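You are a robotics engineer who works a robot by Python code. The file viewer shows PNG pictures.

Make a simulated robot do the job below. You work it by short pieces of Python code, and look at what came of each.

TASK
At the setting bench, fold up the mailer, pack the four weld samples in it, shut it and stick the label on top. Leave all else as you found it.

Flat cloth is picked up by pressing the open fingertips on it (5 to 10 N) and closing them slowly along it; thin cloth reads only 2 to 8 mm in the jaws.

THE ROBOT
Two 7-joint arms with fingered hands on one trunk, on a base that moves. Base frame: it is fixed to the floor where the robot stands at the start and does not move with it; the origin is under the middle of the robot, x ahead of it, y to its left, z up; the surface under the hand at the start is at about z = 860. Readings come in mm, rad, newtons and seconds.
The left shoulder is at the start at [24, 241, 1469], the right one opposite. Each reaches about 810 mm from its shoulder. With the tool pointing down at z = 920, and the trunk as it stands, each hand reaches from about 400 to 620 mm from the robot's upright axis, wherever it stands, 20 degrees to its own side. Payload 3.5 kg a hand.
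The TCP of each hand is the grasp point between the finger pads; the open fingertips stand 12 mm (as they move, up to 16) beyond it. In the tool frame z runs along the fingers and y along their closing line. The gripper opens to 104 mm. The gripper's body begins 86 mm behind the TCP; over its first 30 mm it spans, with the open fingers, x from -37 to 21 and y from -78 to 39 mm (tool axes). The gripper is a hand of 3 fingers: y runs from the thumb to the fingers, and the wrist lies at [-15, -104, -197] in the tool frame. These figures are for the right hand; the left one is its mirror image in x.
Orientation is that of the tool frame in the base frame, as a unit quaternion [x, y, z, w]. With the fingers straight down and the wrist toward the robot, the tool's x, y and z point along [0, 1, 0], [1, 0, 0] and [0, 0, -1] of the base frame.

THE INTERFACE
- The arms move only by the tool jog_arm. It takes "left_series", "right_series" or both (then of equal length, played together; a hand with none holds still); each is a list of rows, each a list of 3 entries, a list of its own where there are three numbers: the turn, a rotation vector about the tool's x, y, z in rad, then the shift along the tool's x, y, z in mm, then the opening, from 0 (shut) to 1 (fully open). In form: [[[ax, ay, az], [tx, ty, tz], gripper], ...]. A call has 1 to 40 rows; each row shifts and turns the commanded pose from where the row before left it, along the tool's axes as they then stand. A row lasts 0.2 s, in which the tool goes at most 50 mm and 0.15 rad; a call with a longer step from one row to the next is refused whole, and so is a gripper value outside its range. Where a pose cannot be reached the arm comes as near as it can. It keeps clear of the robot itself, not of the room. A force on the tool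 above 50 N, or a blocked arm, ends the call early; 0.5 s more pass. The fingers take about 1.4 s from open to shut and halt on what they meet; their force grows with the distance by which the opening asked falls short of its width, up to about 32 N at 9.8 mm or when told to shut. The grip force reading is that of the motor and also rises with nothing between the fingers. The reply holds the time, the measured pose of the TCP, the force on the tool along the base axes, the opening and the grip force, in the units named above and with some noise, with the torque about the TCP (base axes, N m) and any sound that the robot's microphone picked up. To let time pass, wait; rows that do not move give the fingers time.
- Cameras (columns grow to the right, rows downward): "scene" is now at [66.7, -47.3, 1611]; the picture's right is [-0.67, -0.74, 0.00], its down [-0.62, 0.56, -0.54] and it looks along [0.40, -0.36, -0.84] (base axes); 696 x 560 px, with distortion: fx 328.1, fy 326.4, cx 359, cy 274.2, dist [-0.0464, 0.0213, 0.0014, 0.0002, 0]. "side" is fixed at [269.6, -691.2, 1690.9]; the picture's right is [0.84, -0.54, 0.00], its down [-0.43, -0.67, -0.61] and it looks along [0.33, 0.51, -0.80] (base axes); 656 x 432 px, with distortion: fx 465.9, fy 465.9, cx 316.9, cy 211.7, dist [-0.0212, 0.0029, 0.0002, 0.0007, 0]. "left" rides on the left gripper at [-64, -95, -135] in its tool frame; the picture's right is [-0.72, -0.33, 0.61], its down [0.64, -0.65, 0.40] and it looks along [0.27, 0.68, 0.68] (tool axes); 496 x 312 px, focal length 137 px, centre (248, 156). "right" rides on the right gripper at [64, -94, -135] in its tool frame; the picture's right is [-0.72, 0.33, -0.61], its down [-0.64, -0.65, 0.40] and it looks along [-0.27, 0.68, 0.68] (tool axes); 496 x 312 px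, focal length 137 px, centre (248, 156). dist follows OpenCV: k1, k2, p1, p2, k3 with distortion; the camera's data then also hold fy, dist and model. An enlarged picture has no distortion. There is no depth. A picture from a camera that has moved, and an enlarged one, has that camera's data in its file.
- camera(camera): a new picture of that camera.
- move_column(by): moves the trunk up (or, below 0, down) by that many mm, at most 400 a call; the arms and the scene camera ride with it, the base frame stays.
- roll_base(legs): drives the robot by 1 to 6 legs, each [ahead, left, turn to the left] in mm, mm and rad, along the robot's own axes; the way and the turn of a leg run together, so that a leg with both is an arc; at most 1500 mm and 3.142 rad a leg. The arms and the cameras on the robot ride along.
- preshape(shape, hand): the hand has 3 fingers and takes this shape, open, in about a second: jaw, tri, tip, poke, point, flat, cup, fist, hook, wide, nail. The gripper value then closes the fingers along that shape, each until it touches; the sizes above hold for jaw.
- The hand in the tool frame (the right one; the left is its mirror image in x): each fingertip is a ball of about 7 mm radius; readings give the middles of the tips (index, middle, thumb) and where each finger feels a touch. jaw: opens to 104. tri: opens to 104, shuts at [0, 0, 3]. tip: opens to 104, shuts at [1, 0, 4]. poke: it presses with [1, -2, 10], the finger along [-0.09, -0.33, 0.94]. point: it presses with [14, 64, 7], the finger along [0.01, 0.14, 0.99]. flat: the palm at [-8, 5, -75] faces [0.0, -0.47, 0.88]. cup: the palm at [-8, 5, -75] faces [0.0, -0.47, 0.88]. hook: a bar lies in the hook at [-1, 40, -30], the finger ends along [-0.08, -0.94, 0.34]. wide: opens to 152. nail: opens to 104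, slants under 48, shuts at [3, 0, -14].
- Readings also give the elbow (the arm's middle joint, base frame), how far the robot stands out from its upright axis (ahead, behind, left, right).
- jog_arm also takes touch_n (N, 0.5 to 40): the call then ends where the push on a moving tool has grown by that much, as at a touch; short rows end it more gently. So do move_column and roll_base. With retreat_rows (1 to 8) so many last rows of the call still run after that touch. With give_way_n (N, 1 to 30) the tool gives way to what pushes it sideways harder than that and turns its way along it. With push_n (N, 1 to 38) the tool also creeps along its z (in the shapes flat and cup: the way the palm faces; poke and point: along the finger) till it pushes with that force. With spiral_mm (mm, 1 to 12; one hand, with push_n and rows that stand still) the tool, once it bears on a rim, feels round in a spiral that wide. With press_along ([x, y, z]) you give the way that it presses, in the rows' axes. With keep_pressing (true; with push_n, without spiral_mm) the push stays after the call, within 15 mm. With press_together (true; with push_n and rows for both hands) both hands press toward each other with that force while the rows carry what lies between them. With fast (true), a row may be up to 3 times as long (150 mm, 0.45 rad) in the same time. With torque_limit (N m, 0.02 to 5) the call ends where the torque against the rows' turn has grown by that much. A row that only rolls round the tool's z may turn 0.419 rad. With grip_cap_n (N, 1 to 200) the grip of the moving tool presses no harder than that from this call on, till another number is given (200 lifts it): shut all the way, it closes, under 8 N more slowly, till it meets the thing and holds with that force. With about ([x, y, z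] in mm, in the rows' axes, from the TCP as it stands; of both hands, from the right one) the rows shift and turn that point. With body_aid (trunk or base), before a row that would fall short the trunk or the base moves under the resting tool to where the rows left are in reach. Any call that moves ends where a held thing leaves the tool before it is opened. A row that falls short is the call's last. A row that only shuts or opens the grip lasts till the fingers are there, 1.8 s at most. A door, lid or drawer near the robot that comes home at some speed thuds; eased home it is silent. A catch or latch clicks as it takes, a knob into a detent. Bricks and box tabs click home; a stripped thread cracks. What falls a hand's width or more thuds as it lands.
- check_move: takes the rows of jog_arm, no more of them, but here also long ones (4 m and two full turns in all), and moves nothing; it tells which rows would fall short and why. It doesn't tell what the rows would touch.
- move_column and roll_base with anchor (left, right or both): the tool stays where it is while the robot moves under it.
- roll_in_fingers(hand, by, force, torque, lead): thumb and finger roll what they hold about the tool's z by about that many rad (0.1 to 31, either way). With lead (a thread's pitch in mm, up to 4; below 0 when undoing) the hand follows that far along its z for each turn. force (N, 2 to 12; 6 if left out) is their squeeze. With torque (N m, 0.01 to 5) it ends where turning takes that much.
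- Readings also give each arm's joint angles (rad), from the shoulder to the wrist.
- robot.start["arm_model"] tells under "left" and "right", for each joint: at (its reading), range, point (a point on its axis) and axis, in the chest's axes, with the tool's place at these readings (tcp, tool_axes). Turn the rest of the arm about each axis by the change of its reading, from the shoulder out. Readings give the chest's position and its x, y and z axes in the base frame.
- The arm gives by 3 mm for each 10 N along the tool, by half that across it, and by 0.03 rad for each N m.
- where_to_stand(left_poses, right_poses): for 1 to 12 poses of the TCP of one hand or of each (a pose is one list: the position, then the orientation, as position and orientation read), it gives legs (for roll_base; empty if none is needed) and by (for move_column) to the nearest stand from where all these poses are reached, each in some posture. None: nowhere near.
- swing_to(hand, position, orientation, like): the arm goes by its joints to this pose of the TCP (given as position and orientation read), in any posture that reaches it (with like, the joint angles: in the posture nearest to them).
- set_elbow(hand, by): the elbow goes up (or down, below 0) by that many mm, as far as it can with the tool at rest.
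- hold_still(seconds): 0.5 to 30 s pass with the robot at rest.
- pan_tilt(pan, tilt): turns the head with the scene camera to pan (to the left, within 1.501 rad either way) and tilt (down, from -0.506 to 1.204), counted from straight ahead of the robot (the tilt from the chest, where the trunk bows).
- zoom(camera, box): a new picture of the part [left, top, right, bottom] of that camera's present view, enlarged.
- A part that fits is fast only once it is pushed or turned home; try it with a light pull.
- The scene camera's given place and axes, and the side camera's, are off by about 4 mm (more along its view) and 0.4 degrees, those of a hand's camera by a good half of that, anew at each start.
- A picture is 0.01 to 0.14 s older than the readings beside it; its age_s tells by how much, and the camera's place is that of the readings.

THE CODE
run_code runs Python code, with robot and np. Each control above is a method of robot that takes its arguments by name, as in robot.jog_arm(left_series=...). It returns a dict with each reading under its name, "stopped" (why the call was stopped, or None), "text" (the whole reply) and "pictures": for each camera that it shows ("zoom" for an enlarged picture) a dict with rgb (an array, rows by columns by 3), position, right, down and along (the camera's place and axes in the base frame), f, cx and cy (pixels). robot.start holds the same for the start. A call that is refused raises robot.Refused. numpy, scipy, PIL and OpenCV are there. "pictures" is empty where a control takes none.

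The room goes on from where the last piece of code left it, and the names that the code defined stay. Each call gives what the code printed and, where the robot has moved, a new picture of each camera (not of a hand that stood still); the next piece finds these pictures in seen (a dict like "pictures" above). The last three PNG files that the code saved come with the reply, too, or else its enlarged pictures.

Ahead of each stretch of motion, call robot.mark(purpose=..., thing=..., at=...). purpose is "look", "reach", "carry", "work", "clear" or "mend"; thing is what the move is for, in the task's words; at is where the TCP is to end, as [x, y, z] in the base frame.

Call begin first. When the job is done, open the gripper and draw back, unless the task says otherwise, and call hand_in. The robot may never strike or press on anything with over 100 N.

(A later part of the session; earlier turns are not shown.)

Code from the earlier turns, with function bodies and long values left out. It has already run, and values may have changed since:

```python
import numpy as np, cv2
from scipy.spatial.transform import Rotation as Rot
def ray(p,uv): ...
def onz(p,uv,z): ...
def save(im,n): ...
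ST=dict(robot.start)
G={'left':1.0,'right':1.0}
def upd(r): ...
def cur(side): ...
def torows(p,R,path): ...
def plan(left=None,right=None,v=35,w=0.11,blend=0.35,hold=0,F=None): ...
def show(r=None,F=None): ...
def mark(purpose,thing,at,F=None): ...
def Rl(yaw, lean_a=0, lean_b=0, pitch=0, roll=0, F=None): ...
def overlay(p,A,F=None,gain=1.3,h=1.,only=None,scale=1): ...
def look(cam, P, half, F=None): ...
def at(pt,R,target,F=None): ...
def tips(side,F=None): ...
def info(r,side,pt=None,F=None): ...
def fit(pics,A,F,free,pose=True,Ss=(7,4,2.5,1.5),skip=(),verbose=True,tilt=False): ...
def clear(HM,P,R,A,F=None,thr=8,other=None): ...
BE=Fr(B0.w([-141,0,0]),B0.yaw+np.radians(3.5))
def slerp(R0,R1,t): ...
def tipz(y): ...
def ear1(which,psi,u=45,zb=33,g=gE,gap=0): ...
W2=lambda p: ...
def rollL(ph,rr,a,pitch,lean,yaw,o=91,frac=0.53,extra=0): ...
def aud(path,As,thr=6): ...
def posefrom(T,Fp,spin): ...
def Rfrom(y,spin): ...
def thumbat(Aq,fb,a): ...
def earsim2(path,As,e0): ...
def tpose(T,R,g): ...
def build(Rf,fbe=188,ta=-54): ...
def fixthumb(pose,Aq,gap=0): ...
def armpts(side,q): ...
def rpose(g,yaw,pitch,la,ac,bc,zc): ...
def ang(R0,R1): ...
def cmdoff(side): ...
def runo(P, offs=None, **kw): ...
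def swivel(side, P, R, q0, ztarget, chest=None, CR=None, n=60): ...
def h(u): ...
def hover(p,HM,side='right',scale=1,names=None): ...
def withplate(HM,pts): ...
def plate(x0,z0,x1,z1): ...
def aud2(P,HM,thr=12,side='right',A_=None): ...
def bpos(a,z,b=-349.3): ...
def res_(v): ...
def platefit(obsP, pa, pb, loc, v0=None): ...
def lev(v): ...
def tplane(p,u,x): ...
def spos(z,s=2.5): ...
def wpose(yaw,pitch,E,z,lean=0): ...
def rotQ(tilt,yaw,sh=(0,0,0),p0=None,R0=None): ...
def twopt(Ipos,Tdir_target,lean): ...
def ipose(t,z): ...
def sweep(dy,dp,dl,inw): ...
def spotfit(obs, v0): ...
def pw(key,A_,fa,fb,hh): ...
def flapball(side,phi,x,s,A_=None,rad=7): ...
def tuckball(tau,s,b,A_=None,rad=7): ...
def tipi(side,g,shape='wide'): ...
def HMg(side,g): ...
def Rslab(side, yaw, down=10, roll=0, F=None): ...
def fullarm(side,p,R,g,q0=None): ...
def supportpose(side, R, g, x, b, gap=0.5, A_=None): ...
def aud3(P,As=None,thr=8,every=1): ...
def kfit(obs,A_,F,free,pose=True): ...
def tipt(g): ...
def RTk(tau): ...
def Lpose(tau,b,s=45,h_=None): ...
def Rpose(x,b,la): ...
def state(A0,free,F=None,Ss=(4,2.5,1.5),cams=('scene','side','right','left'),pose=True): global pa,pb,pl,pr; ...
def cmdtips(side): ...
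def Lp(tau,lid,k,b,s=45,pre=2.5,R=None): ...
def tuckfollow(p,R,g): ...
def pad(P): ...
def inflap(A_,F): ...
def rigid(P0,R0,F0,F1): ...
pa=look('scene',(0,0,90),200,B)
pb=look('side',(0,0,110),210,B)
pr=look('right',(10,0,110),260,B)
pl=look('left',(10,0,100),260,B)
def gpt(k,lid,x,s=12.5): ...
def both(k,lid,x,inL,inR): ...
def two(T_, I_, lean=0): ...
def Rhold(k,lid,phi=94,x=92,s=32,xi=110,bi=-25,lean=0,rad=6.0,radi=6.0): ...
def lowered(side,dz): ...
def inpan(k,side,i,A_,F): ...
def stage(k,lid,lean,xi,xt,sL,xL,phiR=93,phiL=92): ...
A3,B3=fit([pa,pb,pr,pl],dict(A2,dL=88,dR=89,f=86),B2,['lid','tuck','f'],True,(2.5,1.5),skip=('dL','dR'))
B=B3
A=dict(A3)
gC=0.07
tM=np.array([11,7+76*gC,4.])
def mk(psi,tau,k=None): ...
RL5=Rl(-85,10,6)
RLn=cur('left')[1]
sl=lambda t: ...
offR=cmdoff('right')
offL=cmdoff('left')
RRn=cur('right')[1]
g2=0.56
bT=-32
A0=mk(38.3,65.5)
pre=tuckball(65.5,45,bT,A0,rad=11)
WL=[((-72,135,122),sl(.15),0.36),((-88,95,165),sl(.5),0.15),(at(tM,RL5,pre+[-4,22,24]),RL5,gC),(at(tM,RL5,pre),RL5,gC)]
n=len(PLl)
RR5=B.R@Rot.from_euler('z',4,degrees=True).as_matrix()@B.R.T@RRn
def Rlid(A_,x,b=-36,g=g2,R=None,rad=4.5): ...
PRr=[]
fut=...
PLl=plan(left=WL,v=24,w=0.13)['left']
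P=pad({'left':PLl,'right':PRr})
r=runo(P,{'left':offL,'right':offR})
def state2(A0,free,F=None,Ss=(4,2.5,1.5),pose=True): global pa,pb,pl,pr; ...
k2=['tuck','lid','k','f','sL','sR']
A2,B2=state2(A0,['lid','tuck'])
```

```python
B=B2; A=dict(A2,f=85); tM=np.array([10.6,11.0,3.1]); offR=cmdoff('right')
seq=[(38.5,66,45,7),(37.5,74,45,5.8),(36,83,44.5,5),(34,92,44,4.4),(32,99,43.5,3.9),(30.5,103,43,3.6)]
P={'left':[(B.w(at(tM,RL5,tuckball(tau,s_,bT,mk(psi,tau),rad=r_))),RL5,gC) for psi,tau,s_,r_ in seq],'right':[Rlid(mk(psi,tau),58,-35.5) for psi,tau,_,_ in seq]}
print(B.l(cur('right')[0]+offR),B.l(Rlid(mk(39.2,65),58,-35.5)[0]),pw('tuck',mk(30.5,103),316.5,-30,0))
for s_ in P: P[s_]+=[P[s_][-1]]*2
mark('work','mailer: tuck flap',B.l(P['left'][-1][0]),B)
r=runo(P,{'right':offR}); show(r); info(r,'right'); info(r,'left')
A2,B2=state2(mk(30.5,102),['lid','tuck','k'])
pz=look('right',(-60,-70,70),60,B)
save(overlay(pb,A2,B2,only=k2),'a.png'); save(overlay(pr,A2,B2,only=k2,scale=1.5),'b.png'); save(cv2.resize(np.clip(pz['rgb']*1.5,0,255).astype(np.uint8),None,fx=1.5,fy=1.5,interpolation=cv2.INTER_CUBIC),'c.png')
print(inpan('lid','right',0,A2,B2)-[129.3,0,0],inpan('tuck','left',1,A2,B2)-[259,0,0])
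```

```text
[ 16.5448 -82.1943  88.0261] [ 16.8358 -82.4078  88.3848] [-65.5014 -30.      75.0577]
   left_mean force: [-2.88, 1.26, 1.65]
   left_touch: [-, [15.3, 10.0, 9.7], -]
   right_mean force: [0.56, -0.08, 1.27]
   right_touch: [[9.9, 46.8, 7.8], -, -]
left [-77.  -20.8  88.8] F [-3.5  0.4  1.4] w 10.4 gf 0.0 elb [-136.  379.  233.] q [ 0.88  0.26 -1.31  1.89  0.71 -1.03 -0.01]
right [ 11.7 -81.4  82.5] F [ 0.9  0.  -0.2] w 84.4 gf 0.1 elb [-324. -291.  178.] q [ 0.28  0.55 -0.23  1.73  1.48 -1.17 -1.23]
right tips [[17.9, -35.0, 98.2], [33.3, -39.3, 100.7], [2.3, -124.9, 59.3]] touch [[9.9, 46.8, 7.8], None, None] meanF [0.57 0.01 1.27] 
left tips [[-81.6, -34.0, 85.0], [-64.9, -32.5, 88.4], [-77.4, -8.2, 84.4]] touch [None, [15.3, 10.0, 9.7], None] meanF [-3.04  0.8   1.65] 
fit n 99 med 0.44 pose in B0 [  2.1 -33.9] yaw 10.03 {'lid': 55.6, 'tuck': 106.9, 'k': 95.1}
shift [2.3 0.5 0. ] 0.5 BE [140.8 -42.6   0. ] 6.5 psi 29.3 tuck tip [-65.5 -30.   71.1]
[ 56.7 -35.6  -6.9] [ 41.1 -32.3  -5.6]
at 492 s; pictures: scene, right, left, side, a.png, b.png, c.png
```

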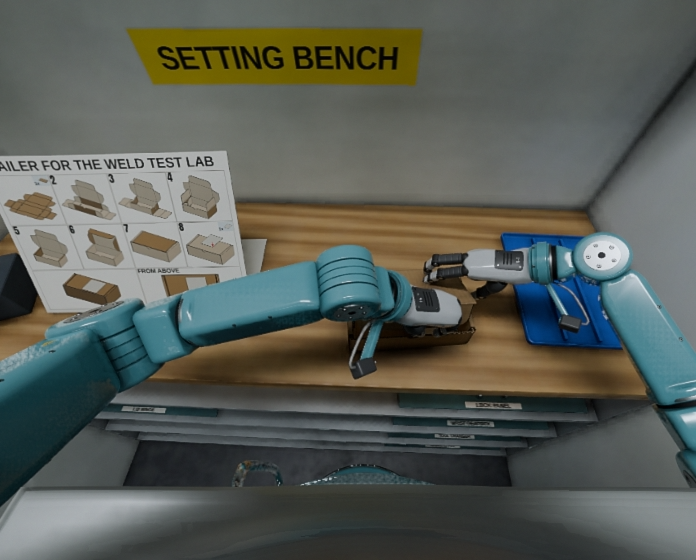

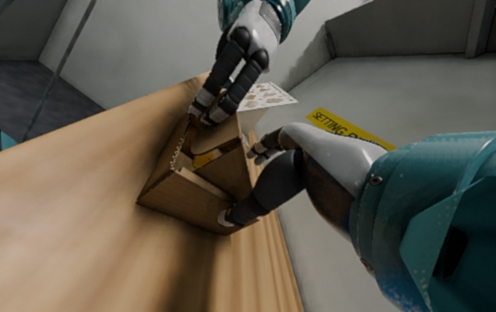

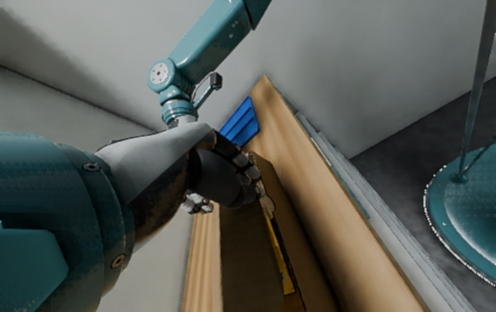

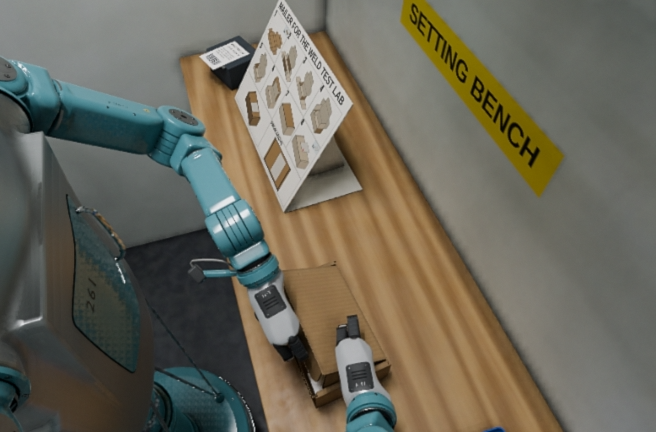

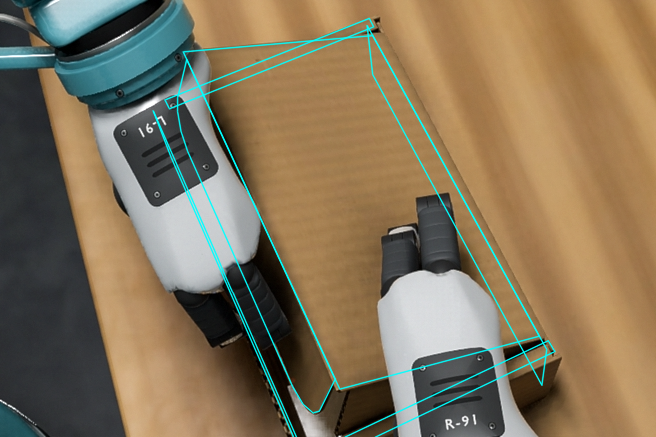

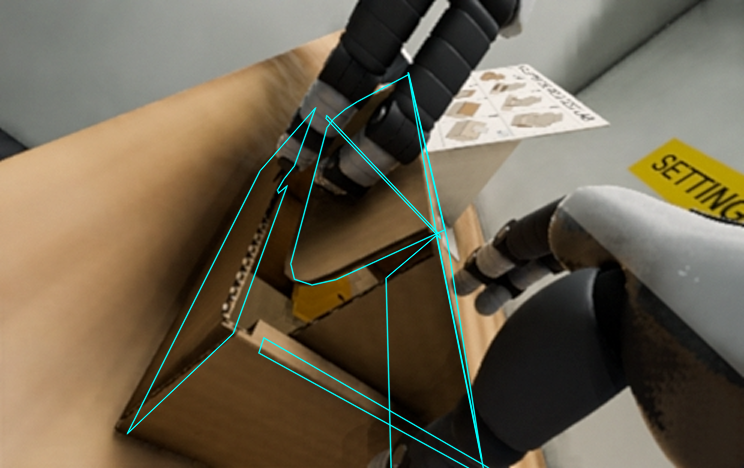

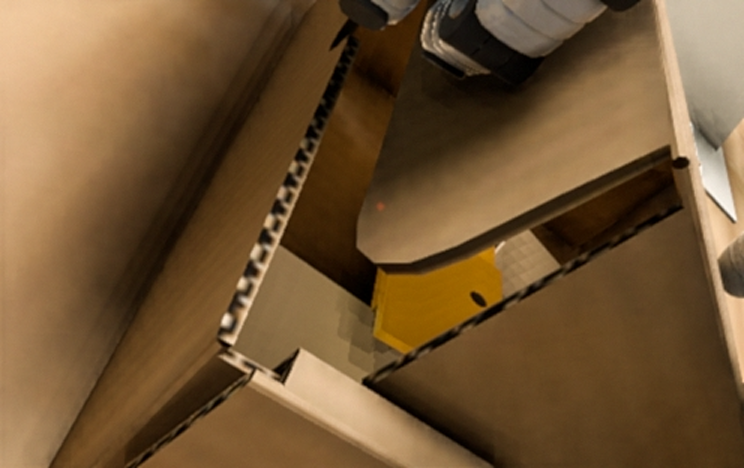

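```python
def hh(u,s=1.5): return ((u[0]+.5)/s-.5,(u[1]+.5)/s-.5)
def onb(p,uv,b,F=None):
    F=F or B; o=F.l(p['position']); d=ray(p,uv)@F.R; return (o+d*(b-o[1])/d[1]).round(1)
print('cam',B.l(pz['position']))
print('tuck corner',onb(pz,hh((357,246)),-72),'crease end',onb(pz,hh((670,148)),-92),'wall top end',onb(pz,hh((228,332)),-104.5))
for uv in[(238,332),(290,232),(355,50)]: print('wall inner top',B.l(onz(pz,hh(uv),860+64)).round(1))
for uv in[(357,246),(385,150),(415,40)]: print('tuck edge',B.l(onz(pz,hh(uv),860+72)).round(1))
pz2=look('left',(-66,30,68),70,B); save(cv2.resize(np.clip(pz2['rgb']*2.0,0,255).astype(np.uint8),None,fx=1.5,fy=1.5,interpolation=cv2.INTER_CUBIC),'c.png'); print(B.l(pz2['position']))
pz3=look('side',(-66,-70,68),45,B); save(np.clip(pz3['rgb']*1.5,0,255).astype(np.uint8),'a.png')
```

```text
cam [-107.7563 -195.857   155.8704]
tuck corner [-60.7 -72.   67.8] crease end [-52.4 -92.  123.9] wall top end [ -74.6 -104.5   69. ]
wall inner top [-71.5 -98.3  64. ]
wall inner top [-69.9 -74.   64. ]
wall inner top [-71.  -11.2  64. ]
tuck edge [-63.  -77.9  72. ]
tuck edge [-62.9 -49.5  72. ]
tuck edge [-63.3  -4.5  72. ]
[-167.006    83.9005  200.6711]
at 492 s; pictures: c.png, a.png
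```

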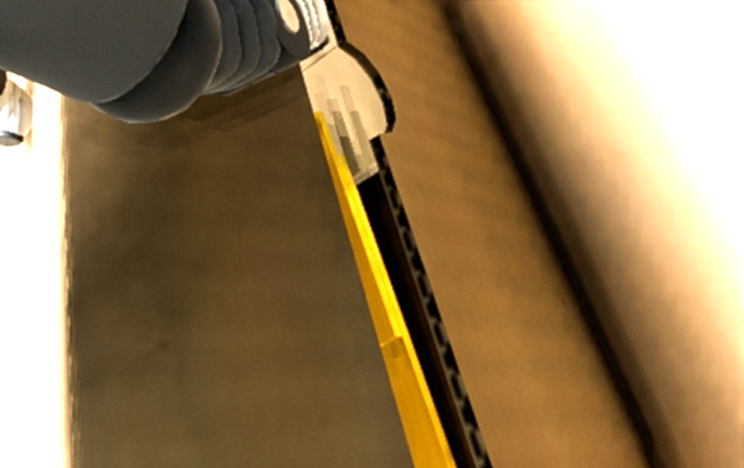

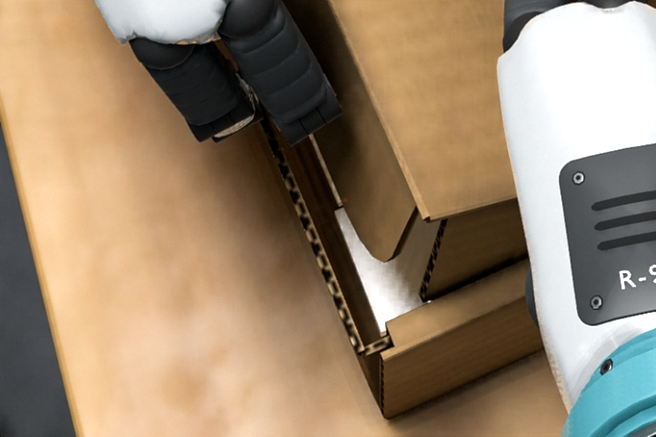

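```python
offL=cmdoff('left'); offR=cmdoff('right'); cLp=cur('left')[0]+offL
seq=[(29,-0.7,-1.8),(26.5,-2,-4.5),(24,-3.3,-7),(22.5,-4,-8)]
P={'left':[(cLp+B.R@np.array([da,0,dz]),RL5,gC) for _,da,dz in seq],'right':[Rlid(mk(psi,104),58,-35.5,rad=4.2) for psi,_,_ in seq]}
for s_ in P: P[s_]+=[P[s_][-1]]*2
mark('work','mailer: tuck flap',B.l(P['left'][-1][0]),B)
r=runo(P,{'left':offL,'right':offR}); show(r); info(r,'right'); info(r,'left')
A2,B2=state2(mk(22.5,103),['lid','tuck','k'])
pz=look('right',(-60,-70,70),60,B); pz3=look('side',(-66,-70,68),45,B); save(np.clip(pz3['rgb']*1.5,0,255).astype(np.uint8),'a.png')
save(cv2.resize(np.clip(pz['rgb']*1.5,0,255).astype(np.uint8),None,fx=1.5,fy=1.5,interpolation=cv2.INTER_CUBIC),'c.png')
pz2=look('left',(-66,40,68),70,B); save(cv2.resize(np.clip(pz2['rgb']*2.0,0,255).astype(np.uint8),None,fx=1.5,fy=1.5,interpolation=cv2.INTER_CUBIC),'b.png')
```

```text
left_mean force: [-2.25, 1.2, 0.1]
   left_touch: [-, [16.0, 10.7, 10.1], -]
   right_mean force: [1.86, -1.02, 3.55]
   right_touch: [[8.5, 48.4, 7.2], -, -]
left [-79.7 -20.9  81.5] F [-2.9  1.   0.5] w 9.8 gf 0.0 elb [-140.  375.  227.] q [ 0.86  0.26 -1.32  1.89  0.69 -1.02 -0.  ]
right [  8.2 -82.3  76.7] F [2.7 0.4 3.2] w 85.3 gf 0.1 elb [-331. -288.  178.] q [ 0.26  0.55 -0.22  1.74  1.49 -1.15 -1.24]
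right tips [[15.1, -33.9, 93.4], [30.4, -40.7, 95.2], [-1.8, -125.6, 53.2]] touch [[8.5, 48.4, 7.2], None, None] meanF [ 2.   -0.72  3.55] 
left tips [[-84.3, -34.0, 77.7], [-66.9, -33.3, 79.6], [-80.1, -8.2, 77.1]] touch [None, [16.0, 10.7, 10.1], None] meanF [-2.41  0.84  0.1 ] 
fit n 96 med 0.47 pose in B0 [ -0.2 -34.2] yaw 9.96 {'lid': 66.2, 'tuck': 101.2, 'k': 91.1}
shift [0.  0.6 0. ] 0.4 BE [138.5 -42.7   0. ] 6.5 psi 22.6 tuck tip [-66.8 -30.   57.6]
at 494 s; pictures: scene, right, left, side, a.png, c.png, b.png
```

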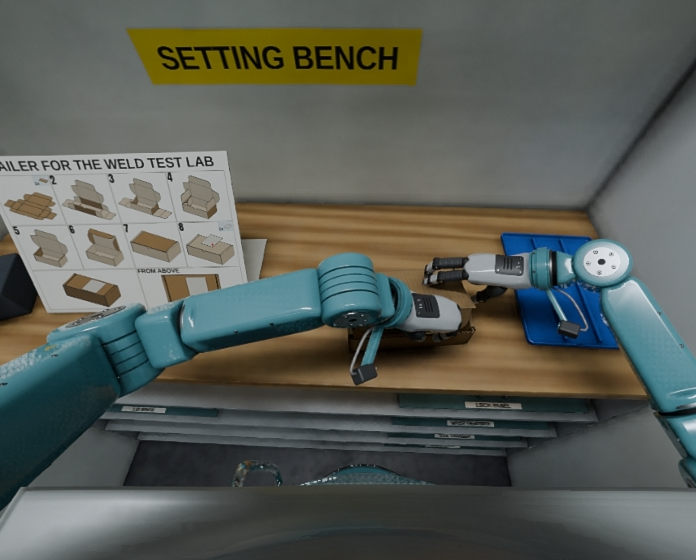

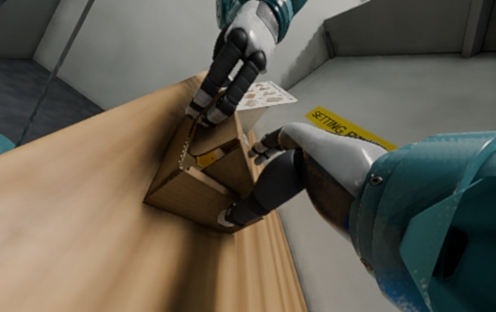

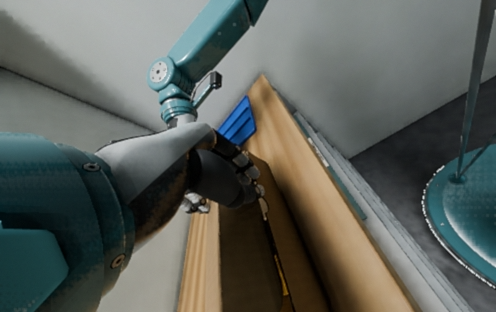

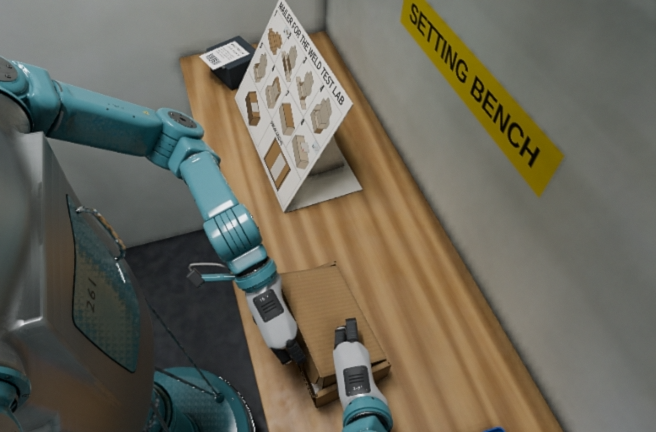

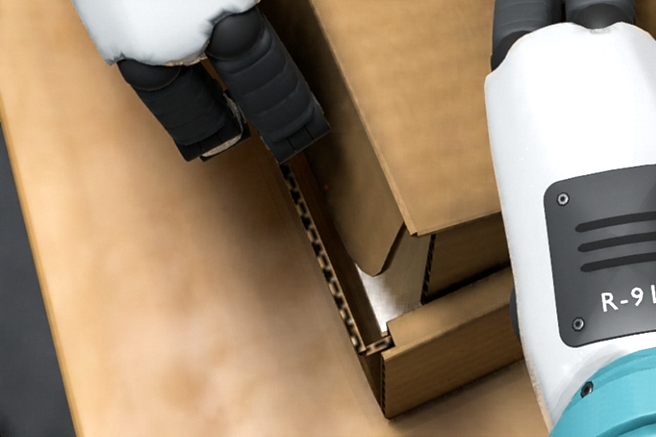

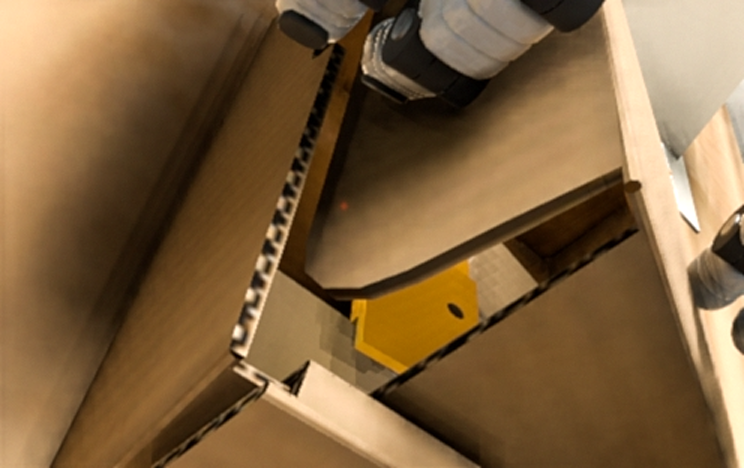

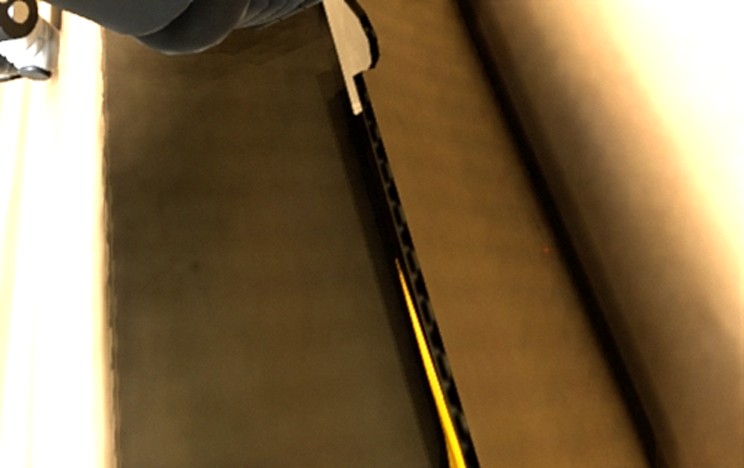

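```python
offL=cmdoff('left'); offR=cmdoff('right'); cLp=cur('left')[0]+offL
RL6=Rl(-55,10,8)
seq=[(20.5,-1,0,0,0),(17.5,-3.5,0,0,0),(14.5,-9,0,1.5,0),(11,-17,6,8,.12),(7.5,-22,22,20,.3),(4.5,-24,45,32,.55),(2,-24,70,42,.8),(0.5,-23,88,47,.95),(-0.5,-22,94,48,1)]
P={'left':[(cLp+B.R@np.array([da,db,dz]),slerp(RL5,RL6,t),gC) for _,da,db,dz,t in seq],'right':[Rlid(mk(psi,90),58,-35.5,rad=4.0) for psi,*_ in seq]}
aud3(P,[mk(s_[0],95) for s_ in seq],thr=5,every=2)
print(robot.check_move(left_series=torows(cLp,cur('left')[1],P['left']))['text'])
```

```text
0 l [-81. -21.  83.] e0 q4 1.89 q6 -1.02 {'middle/lid': 4.8, 'middle/tuck': -3.1, 'middletip/tuck': -4.2} | r [  6. -82.  72.] e0 q4 1.73 q6 -1.15 {'index/lid': 1.3, 'indextip/lid': -3.5, 'middletip/lid': 4.3}
2 l [-89. -21.  84.] e0 q4 1.92 q6 -1.04 {} | r [  3. -82.  67.] e0 q4 1.72 q6 -1.15 {'index/lid': 1.7, 'indextip/lid': -3.5, 'middletip/lid': 2.8}
4 l [-102.    1.  103.] e0 q4 2.09 q6 -1.15 {} | r [  1. -82.  60.] e0 q4 1.71 q6 -1.14 {'index/lid': 2.1, 'indextip/lid': -3.5, 'middletip/lid': 0.9}
6 l [-104.   49.  125.] e0 q4 2.31 q6 -1.28 {} | r [  1. -82.  54.] e0 q4 1.70 q6 -1.14 {'index/lid': 2.3, 'indextip/lid': -3.5, 'middletip/lid': -0.6}
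8 l [-102.   73.  131.] e0 q4 2.39 q6 -1.32 {} | r [  0. -82.  52.] e0 q4 1.70 q6 -1.13 {'index/lid': 2.4, 'indextip/lid': -3.5, 'middletip/lid': -1.3}
left hand would fall short: row 7, 8 (row 7: the arm would meet the robot's body; short by 7.0 mm and 0.035 rad; the last pose is in reach with the trunk moved by 50.0 mm; with body_aid the robot looks for a place from which the rows are in reach)
left fingertips at the last pose, as now bent (base frame): [[377.0, -346.0, 989.0], [393.0, -339.0, 989.0], [372.0, -321.0, 985.0]]
at 494 s; pictures: scene, side
```

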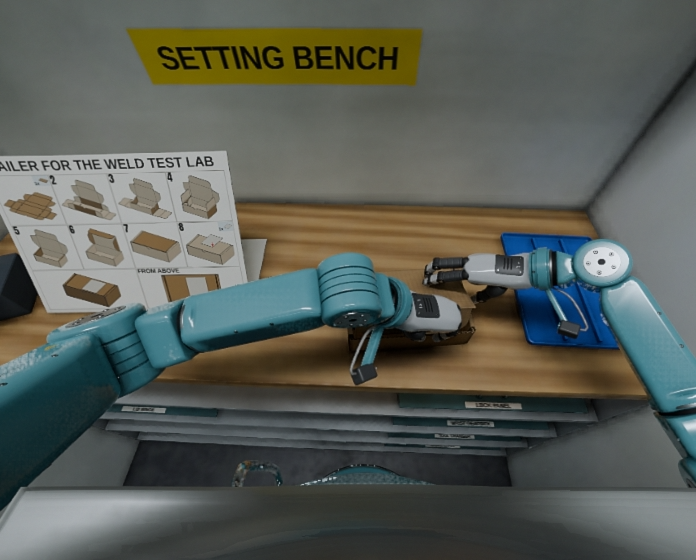

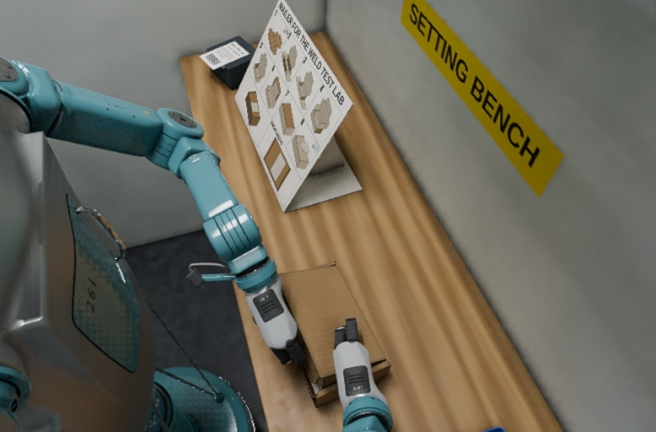

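```python
RL6=Rl(-65,-2,10)
seq=[(20.5,-1,0,0,0),(17.5,-3.5,0,0,0),(14.5,-9,0,1.5,0),(11,-14,7,9,.12),(7.5,-12,28,22,.3),(4.5,-4,60,34,.55),(2,4,95,42,.8),(0.5,10,125,47,.95),(-0.5,12,138,48,1)]
P={'left':[(cLp+B.R@np.array([da,db,dz]),slerp(RL5,RL6,t),gC) for _,da,db,dz,t in seq],'right':[Rlid(mk(psi,90),58,-35.5,rad=4.0) for psi,*_ in seq]}
aud3({'left':P['left']},[mk(s_[0],95) for s_ in seq],thr=10,every=1)
t=robot.check_move(left_series=torows(cLp,cur('left')[1],P['left']))['text']; print(t)
if 'every row' in t:
    for s_ in P: P[s_]+=[P[s_][-1]]*3
    mark('work','mailer: lid',B.l(P['right'][-1][0]),B)
    r=runo(P,{'left':offL,'right':offR}); show(r); info(r,'right'); info(r,'left')
    A2,B2=state2(mk(1,88),['lid','k'])
    save(overlay(pa,A2,B2,only=k2),'a.png'); save(np.clip(pb['rgb']*1.3,0,255).astype(np.uint8),'b.png')
    pz=look('right',(-40,-90,60),80,B); save(cv2.resize(np.clip(pz['rgb']*1.5,0,255).astype(np.uint8),None,fx=1.5,fy=1.5,interpolation=cv2.INTER_CUBIC),'c.png')
```

```text
0 l [-81. -21.  83.] e0 q4 1.89 q6 -1.02 {'middle/lid': 4.8, 'middle/tuck': -3.1, 'middletip/tuck': -4.2, 'thumb/tuck': 8.7, 'thumbtip/f': 9.4, 'thumbtip/tuck': 7.0}
1 l [-84. -21.  83.] e0 q4 1.90 q6 -1.03 {'middle/lid': 4.7, 'middle/tuck': -0.1, 'middletip/f': 9.8, 'middletip/tuck': -1.0}
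2 l [-89. -21.  84.] e0 q4 1.92 q6 -1.04 {'middle/lid': 7.9, 'middle/tuck': 5.9, 'middletip/tuck': 5.1}
3 l [-94. -14.  92.] e0 q4 1.97 q6 -1.07 {}
4 l [-92.   7. 105.] e0 q4 2.04 q6 -1.10 {}
5 l [-84.  39. 117.] e0 q4 2.12 q6 -1.11 {}
6 l [-76.  74. 125.] e0 q4 2.18 q6 -1.10 {}
7 l [-70. 104. 130.] e0 q4 2.21 q6 -1.07 {}
8 l [-68. 117. 131.] e0 q4 2.23 q6 -1.05 {}
every row is in reach
left fingertips at the last pose, as now bent (base frame): [[414.0, -308.0, 989.0], [431.0, -304.0, 987.0], [413.0, -282.0, 986.0]]
   left_mean force: [0.26, 0.05, 0.11]
   right_mean force: [2.04, -0.29, 5.4]
   right_touch: [[6.9, 48.3, 7.8], -, -]
left [-67.6 115.9 130.8] F [ 0.2 -0.5  0.3] w 11.1 gf 0.0 elb [-181.  506.  246.] q [ 0.76  0.7  -1.04  2.22  0.92 -1.06  0.23]
right [  0.8 -82.4  54.5] F [1.9 0.2 4.8] w 85.3 gf 0.1 elb [-335. -286.  173.] q [ 0.23  0.53 -0.23  1.7   1.5  -1.14 -1.3 ]
right tips [[7.4, -35.5, 70.3], [23.5, -40.6, 72.3], [-9.1, -125.7, 31.1]] touch [[6.9, 48.3, 7.8], None, None] meanF [2.06 0.03 5.4 ] 
left tips [[-68.2, 101.6, 128.8], [-52.1, 107.9, 127.9], [-73.3, 127.2, 126.1]] touch None meanF [0.25 0.09 0.11] 
fit n 184 med 0.18 pose in B0 [  4.2 -33.8] yaw 8.93 {'lid': 81.8, 'k': 97.3}
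shift [4.4 0.3 0. ] -0.6 BE [142.9 -42.6   0. ] 5.4 psi 0.9 tuck tip [-75.  -30.    7.9]
at 496 s; pictures: scene, right, left, side, a.png, b.png, c.png
```

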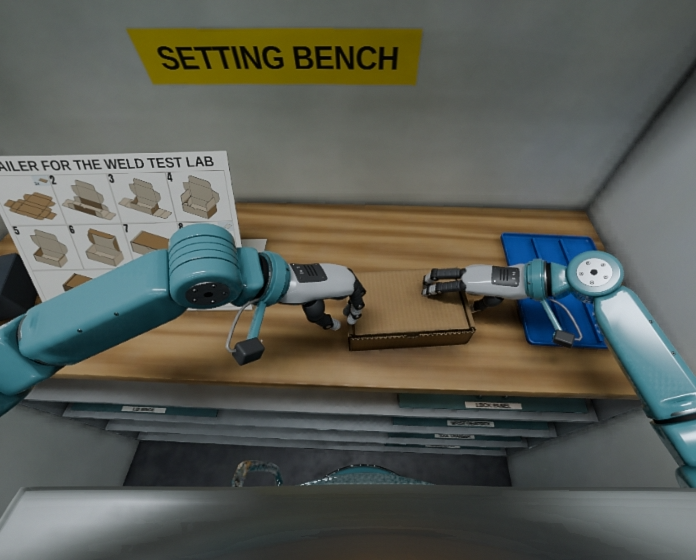

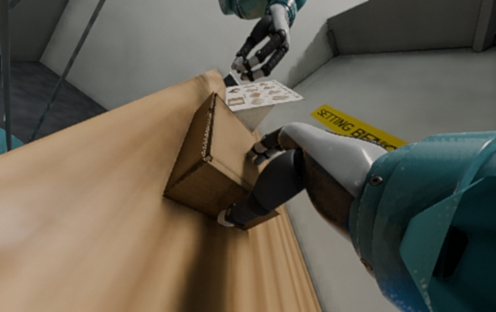

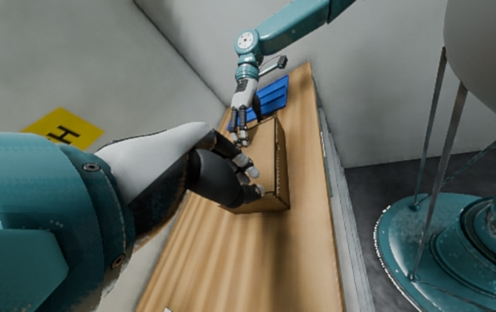

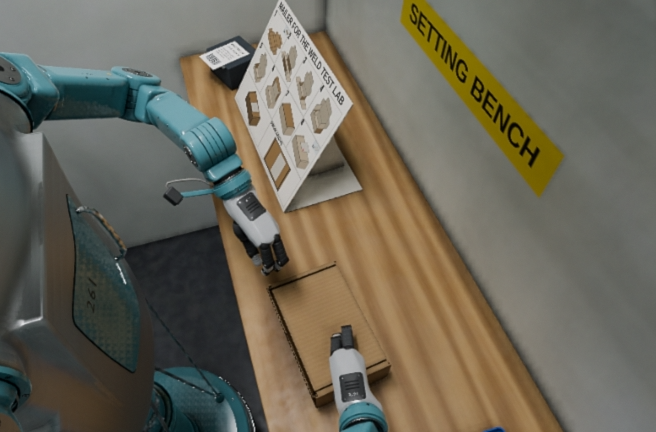

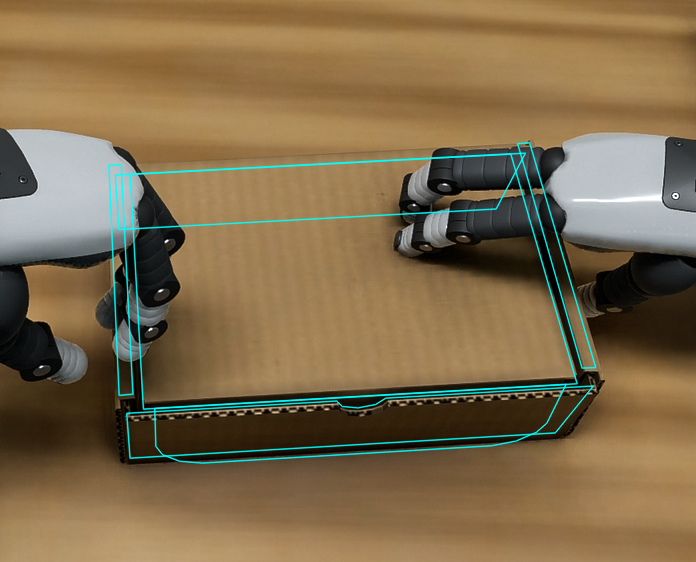

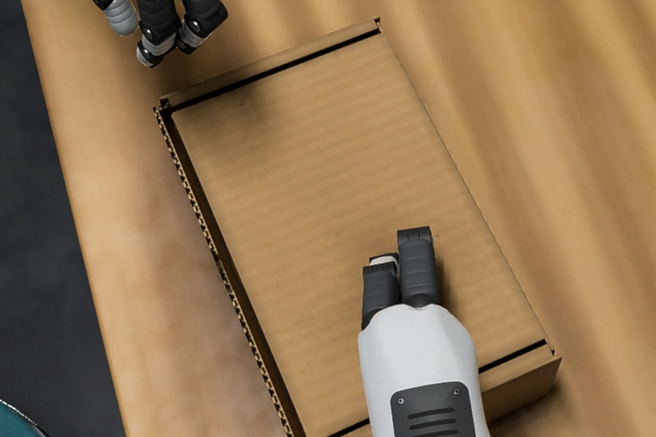

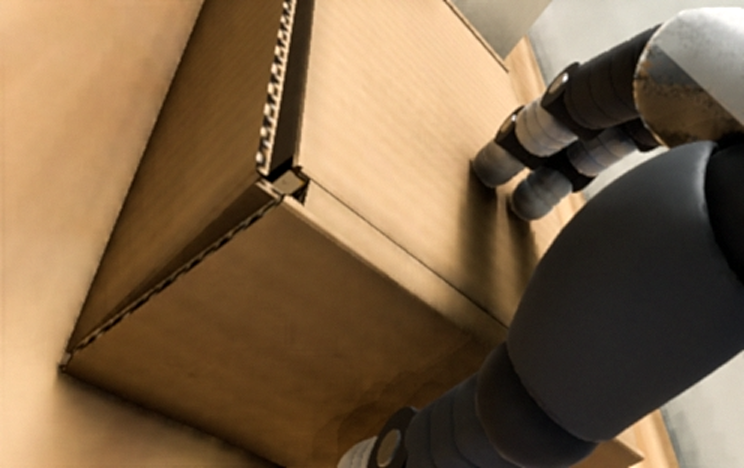

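```python
import inspect
print(cur('right')[0], cur('left')[0], G)
print(cmdoff('right'))
print(BE.o, BE.yaw if hasattr(BE,'yaw') else vars(BE))
print(vars(B))
print(A)
p=robot.camera(camera='side')['pictures']['side']
from PIL import Image
Image.fromarray(p['rgb']).resize((1312,864),Image.LANCZOS).save('a.png')
p=robot.camera(camera='scene')['pictures']['scene']
Image.fromarray(p['rgb']).resize((1392,1120),Image.LANCZOS).save('b.png')
```

```text
[ 454.  -500.9  914.5] [ 417.  -294.4  990.8] {'left': 0.07, 'right': 0.56}
[-0.7595  0.6392 -1.9065]
[ 343.2085 -341.8935  860.    ] -0.26005405854715513
{'o': array([ 465.9348, -419.3973,  860.    ]), 'yaw': np.float64(-0.155037720080269), 'R': array([[ 0.988 ,  0.1544,  0.    ],
       [-0.1544,  0.988 , -0.    ],
       [-0.    ,  0.    ,  1.    ]])}
{'f': 85, 'k': np.float64(91.82847466991369), 'lid': np.float64(48.92245182166869), 'tuck': np.float64(64.68948245088684), 'efL': 90, 'efR': 90, 'ekL': 90, 'ekR': 90, 'oL': 90, 'oR': 90, 'sL': 90, 'sR': 90, 'iL': 90, 'iR': 90, 'dL': 88, 'dR': 89, 'tp': 0, 'tr': 0, 'tz': 0}
at 496 s; pictures: scene, side, a.png, b.png
```

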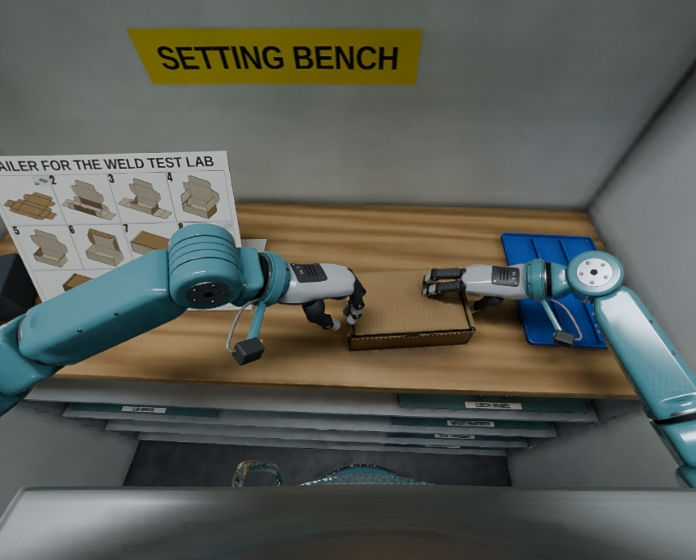

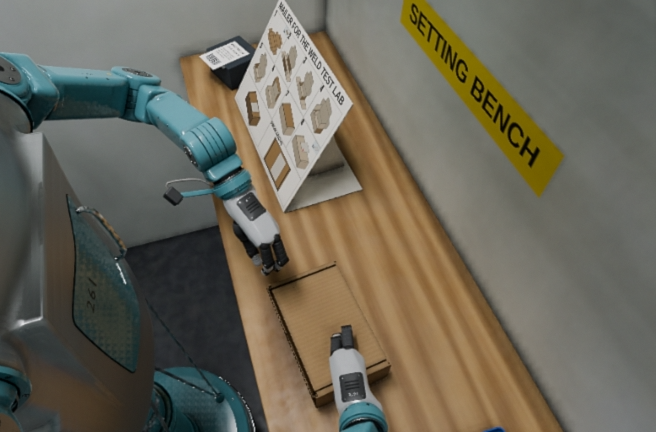

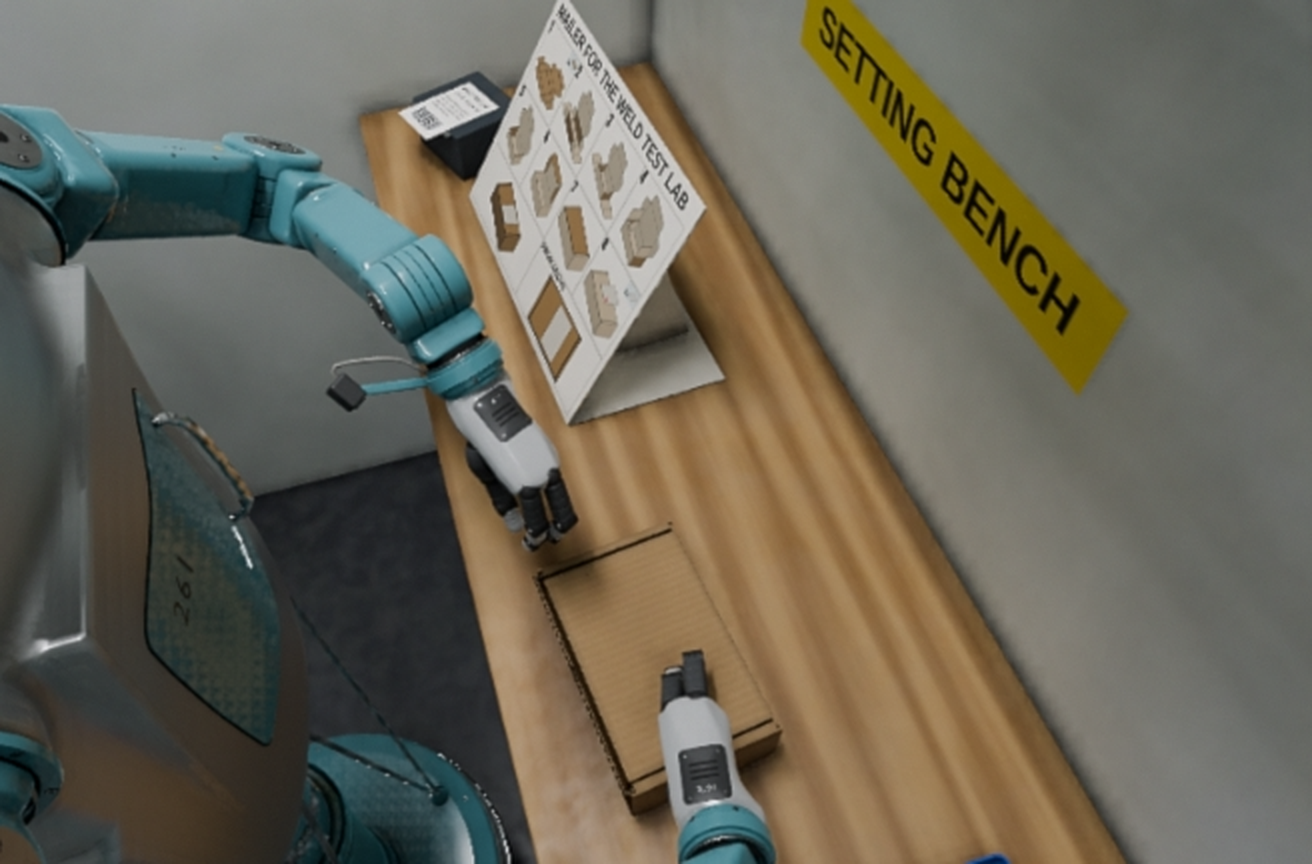

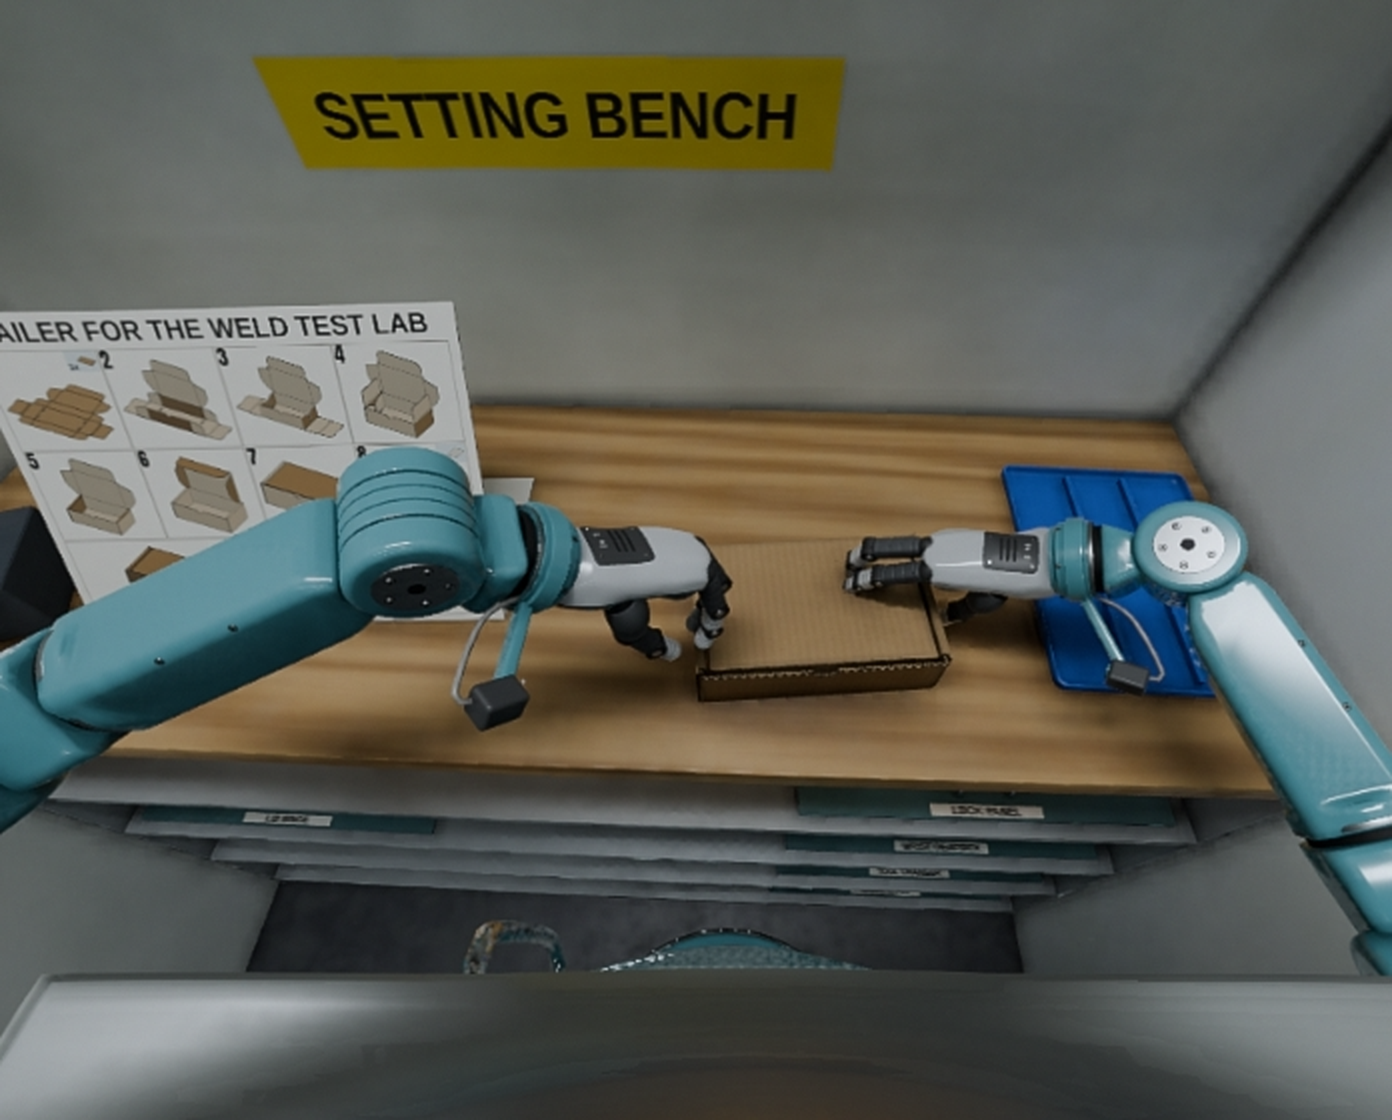

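```python
def zs(cam,box,name,sc=None):
    p=robot.zoom(camera=cam,box=box)['pictures']['zoom']
    im=Image.fromarray(p['rgb'])
    if sc: im=im.resize((int(im.width*sc),int(im.height*sc)),Image.LANCZOS)
    im.save(name); return p
pz1=zs('side',[250,250,420,420],'a.png',1.5)
pz2=zs('side',[190,25,280,95],'b.png',1.5)
pz3=zs('scene',[335,255,490,365],'c.png',1.5)
print(pz2['rgb'].shape,{k:v for k,v in pz2.items() if k!='rgb'})
```

```text
(437, 656, 3) {'position': array([ 269.6, -691.2, 1690.9]), 'right': array([ 0.8401, -0.5424,  0.    ]), 'down': array([-0.4313, -0.6681, -0.6063]), 'along': array([ 0.3288,  0.5094, -0.7952]), 'f': 2876.9, 'cx': 836.3, 'cy': 1159.3, 'age_s': 0.063}
at 496 s; pictures: a.png, b.png, c.png
```

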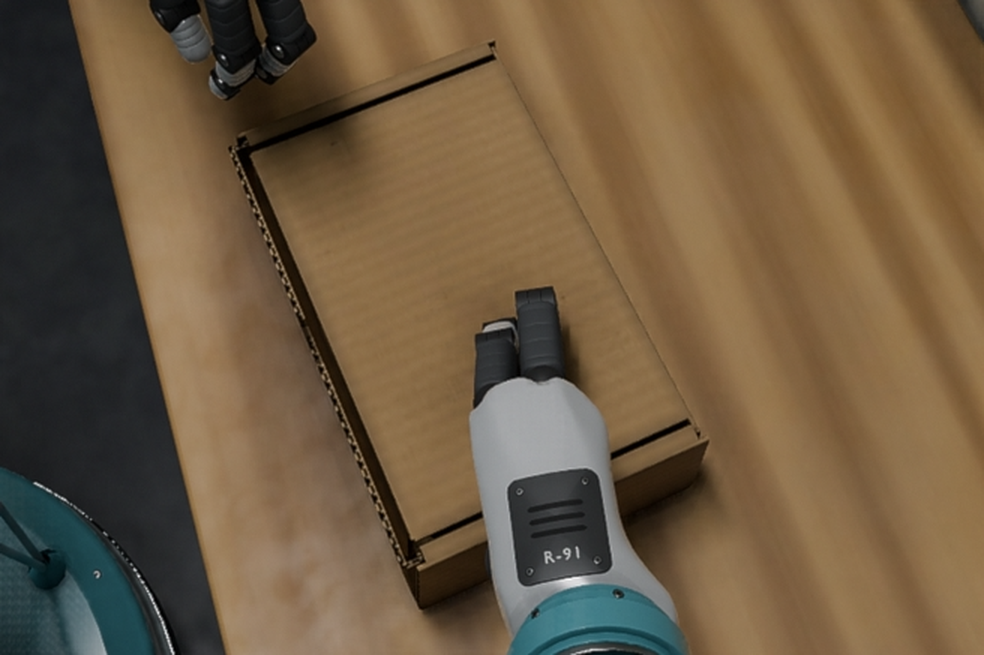

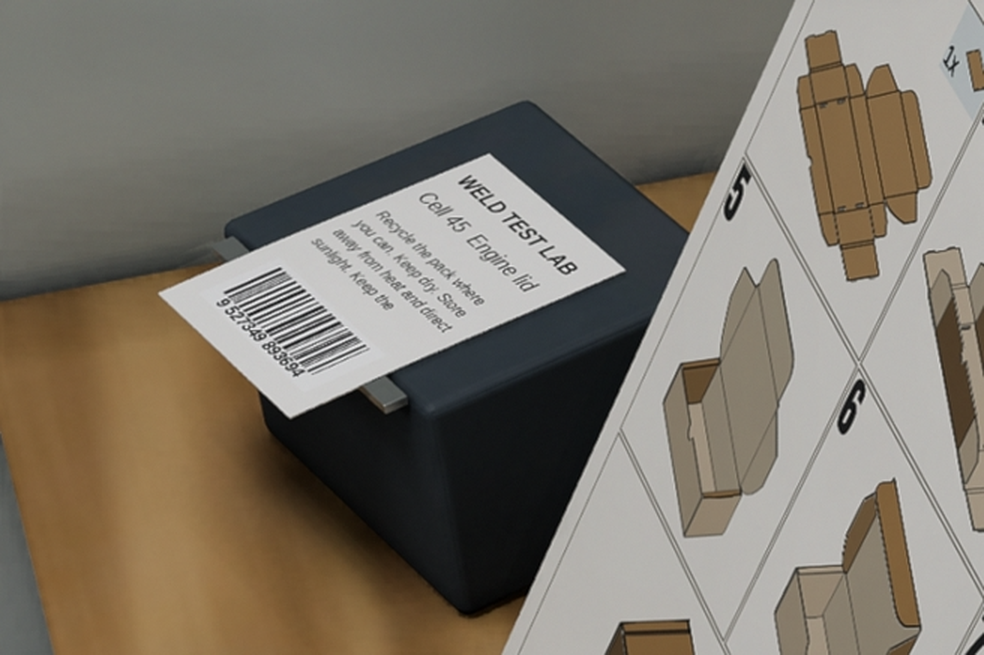

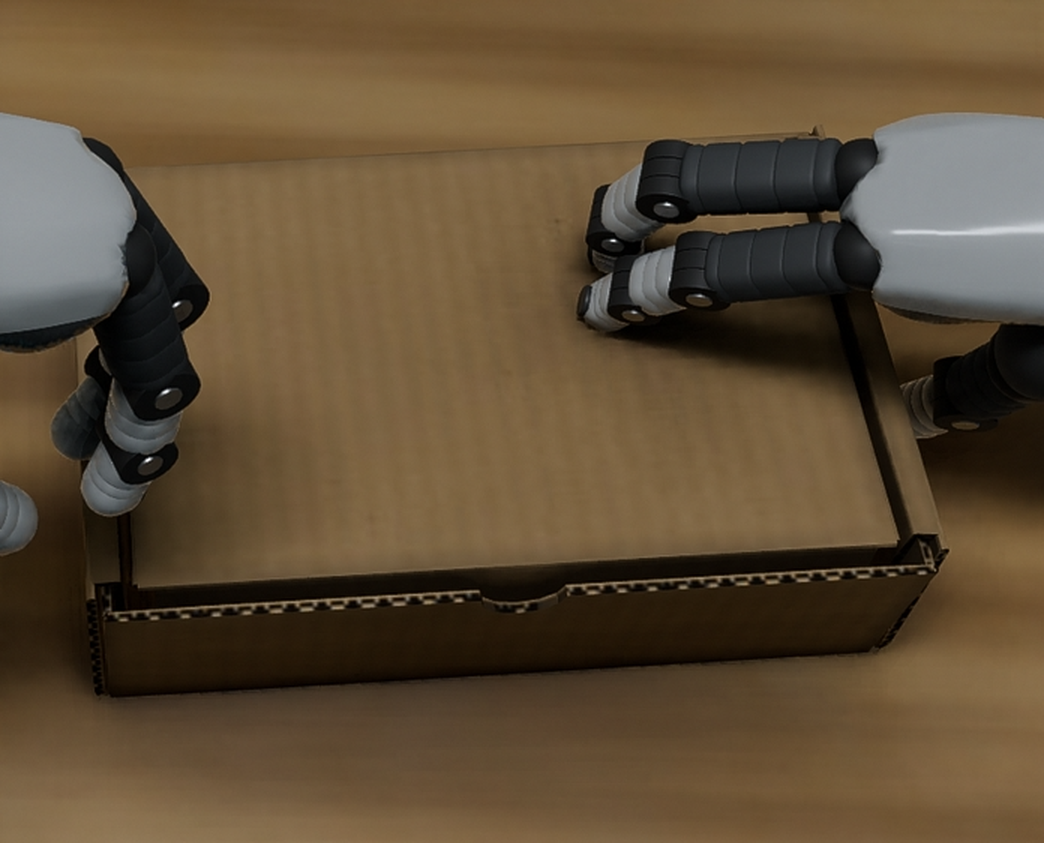

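```python
def vrows(side,d,n,g=None):
    p,R=cur(side)[0],cur(side)[1]
    Rm=R.as_matrix() if hasattr(R,'as_matrix') else R
    t=Rm.T@np.array(d,float)/n
    return [[[0,0,0],[float(x) for x in t],G[side] if g is None else g] for _ in range(n)]
print(type(cur('right')[1]))
mark('work','mailer lid',[0.8,-82,52.5],B)
rows=vrows('right',[0,0,-2],3)+vrows('right',[0,0,0],4)
r=robot.jog_arm(right_series=rows); upd(r)
print(r['stopped'],r.get('right_mean force'),r['right_position'],r.get('heard'),r.get('right_touch'))
print(tips('right',B))
pz3=zs('scene',[335,255,490,365],'c.png',1.5)
```

```text
<class 'numpy.ndarray'>
None [1.61, -0.45, 5.34] [453.5, -499.3, 912.8] None [[6.4, 46.9, 7.2], [-6.9, 50.9, 12.4], None]
[[   6.9  -34.    68.5]
 [  22.9  -39.2   70.7]
 [  -9.9 -124.1   29.3]]
at 498 s; pictures: scene, side, c.png
```

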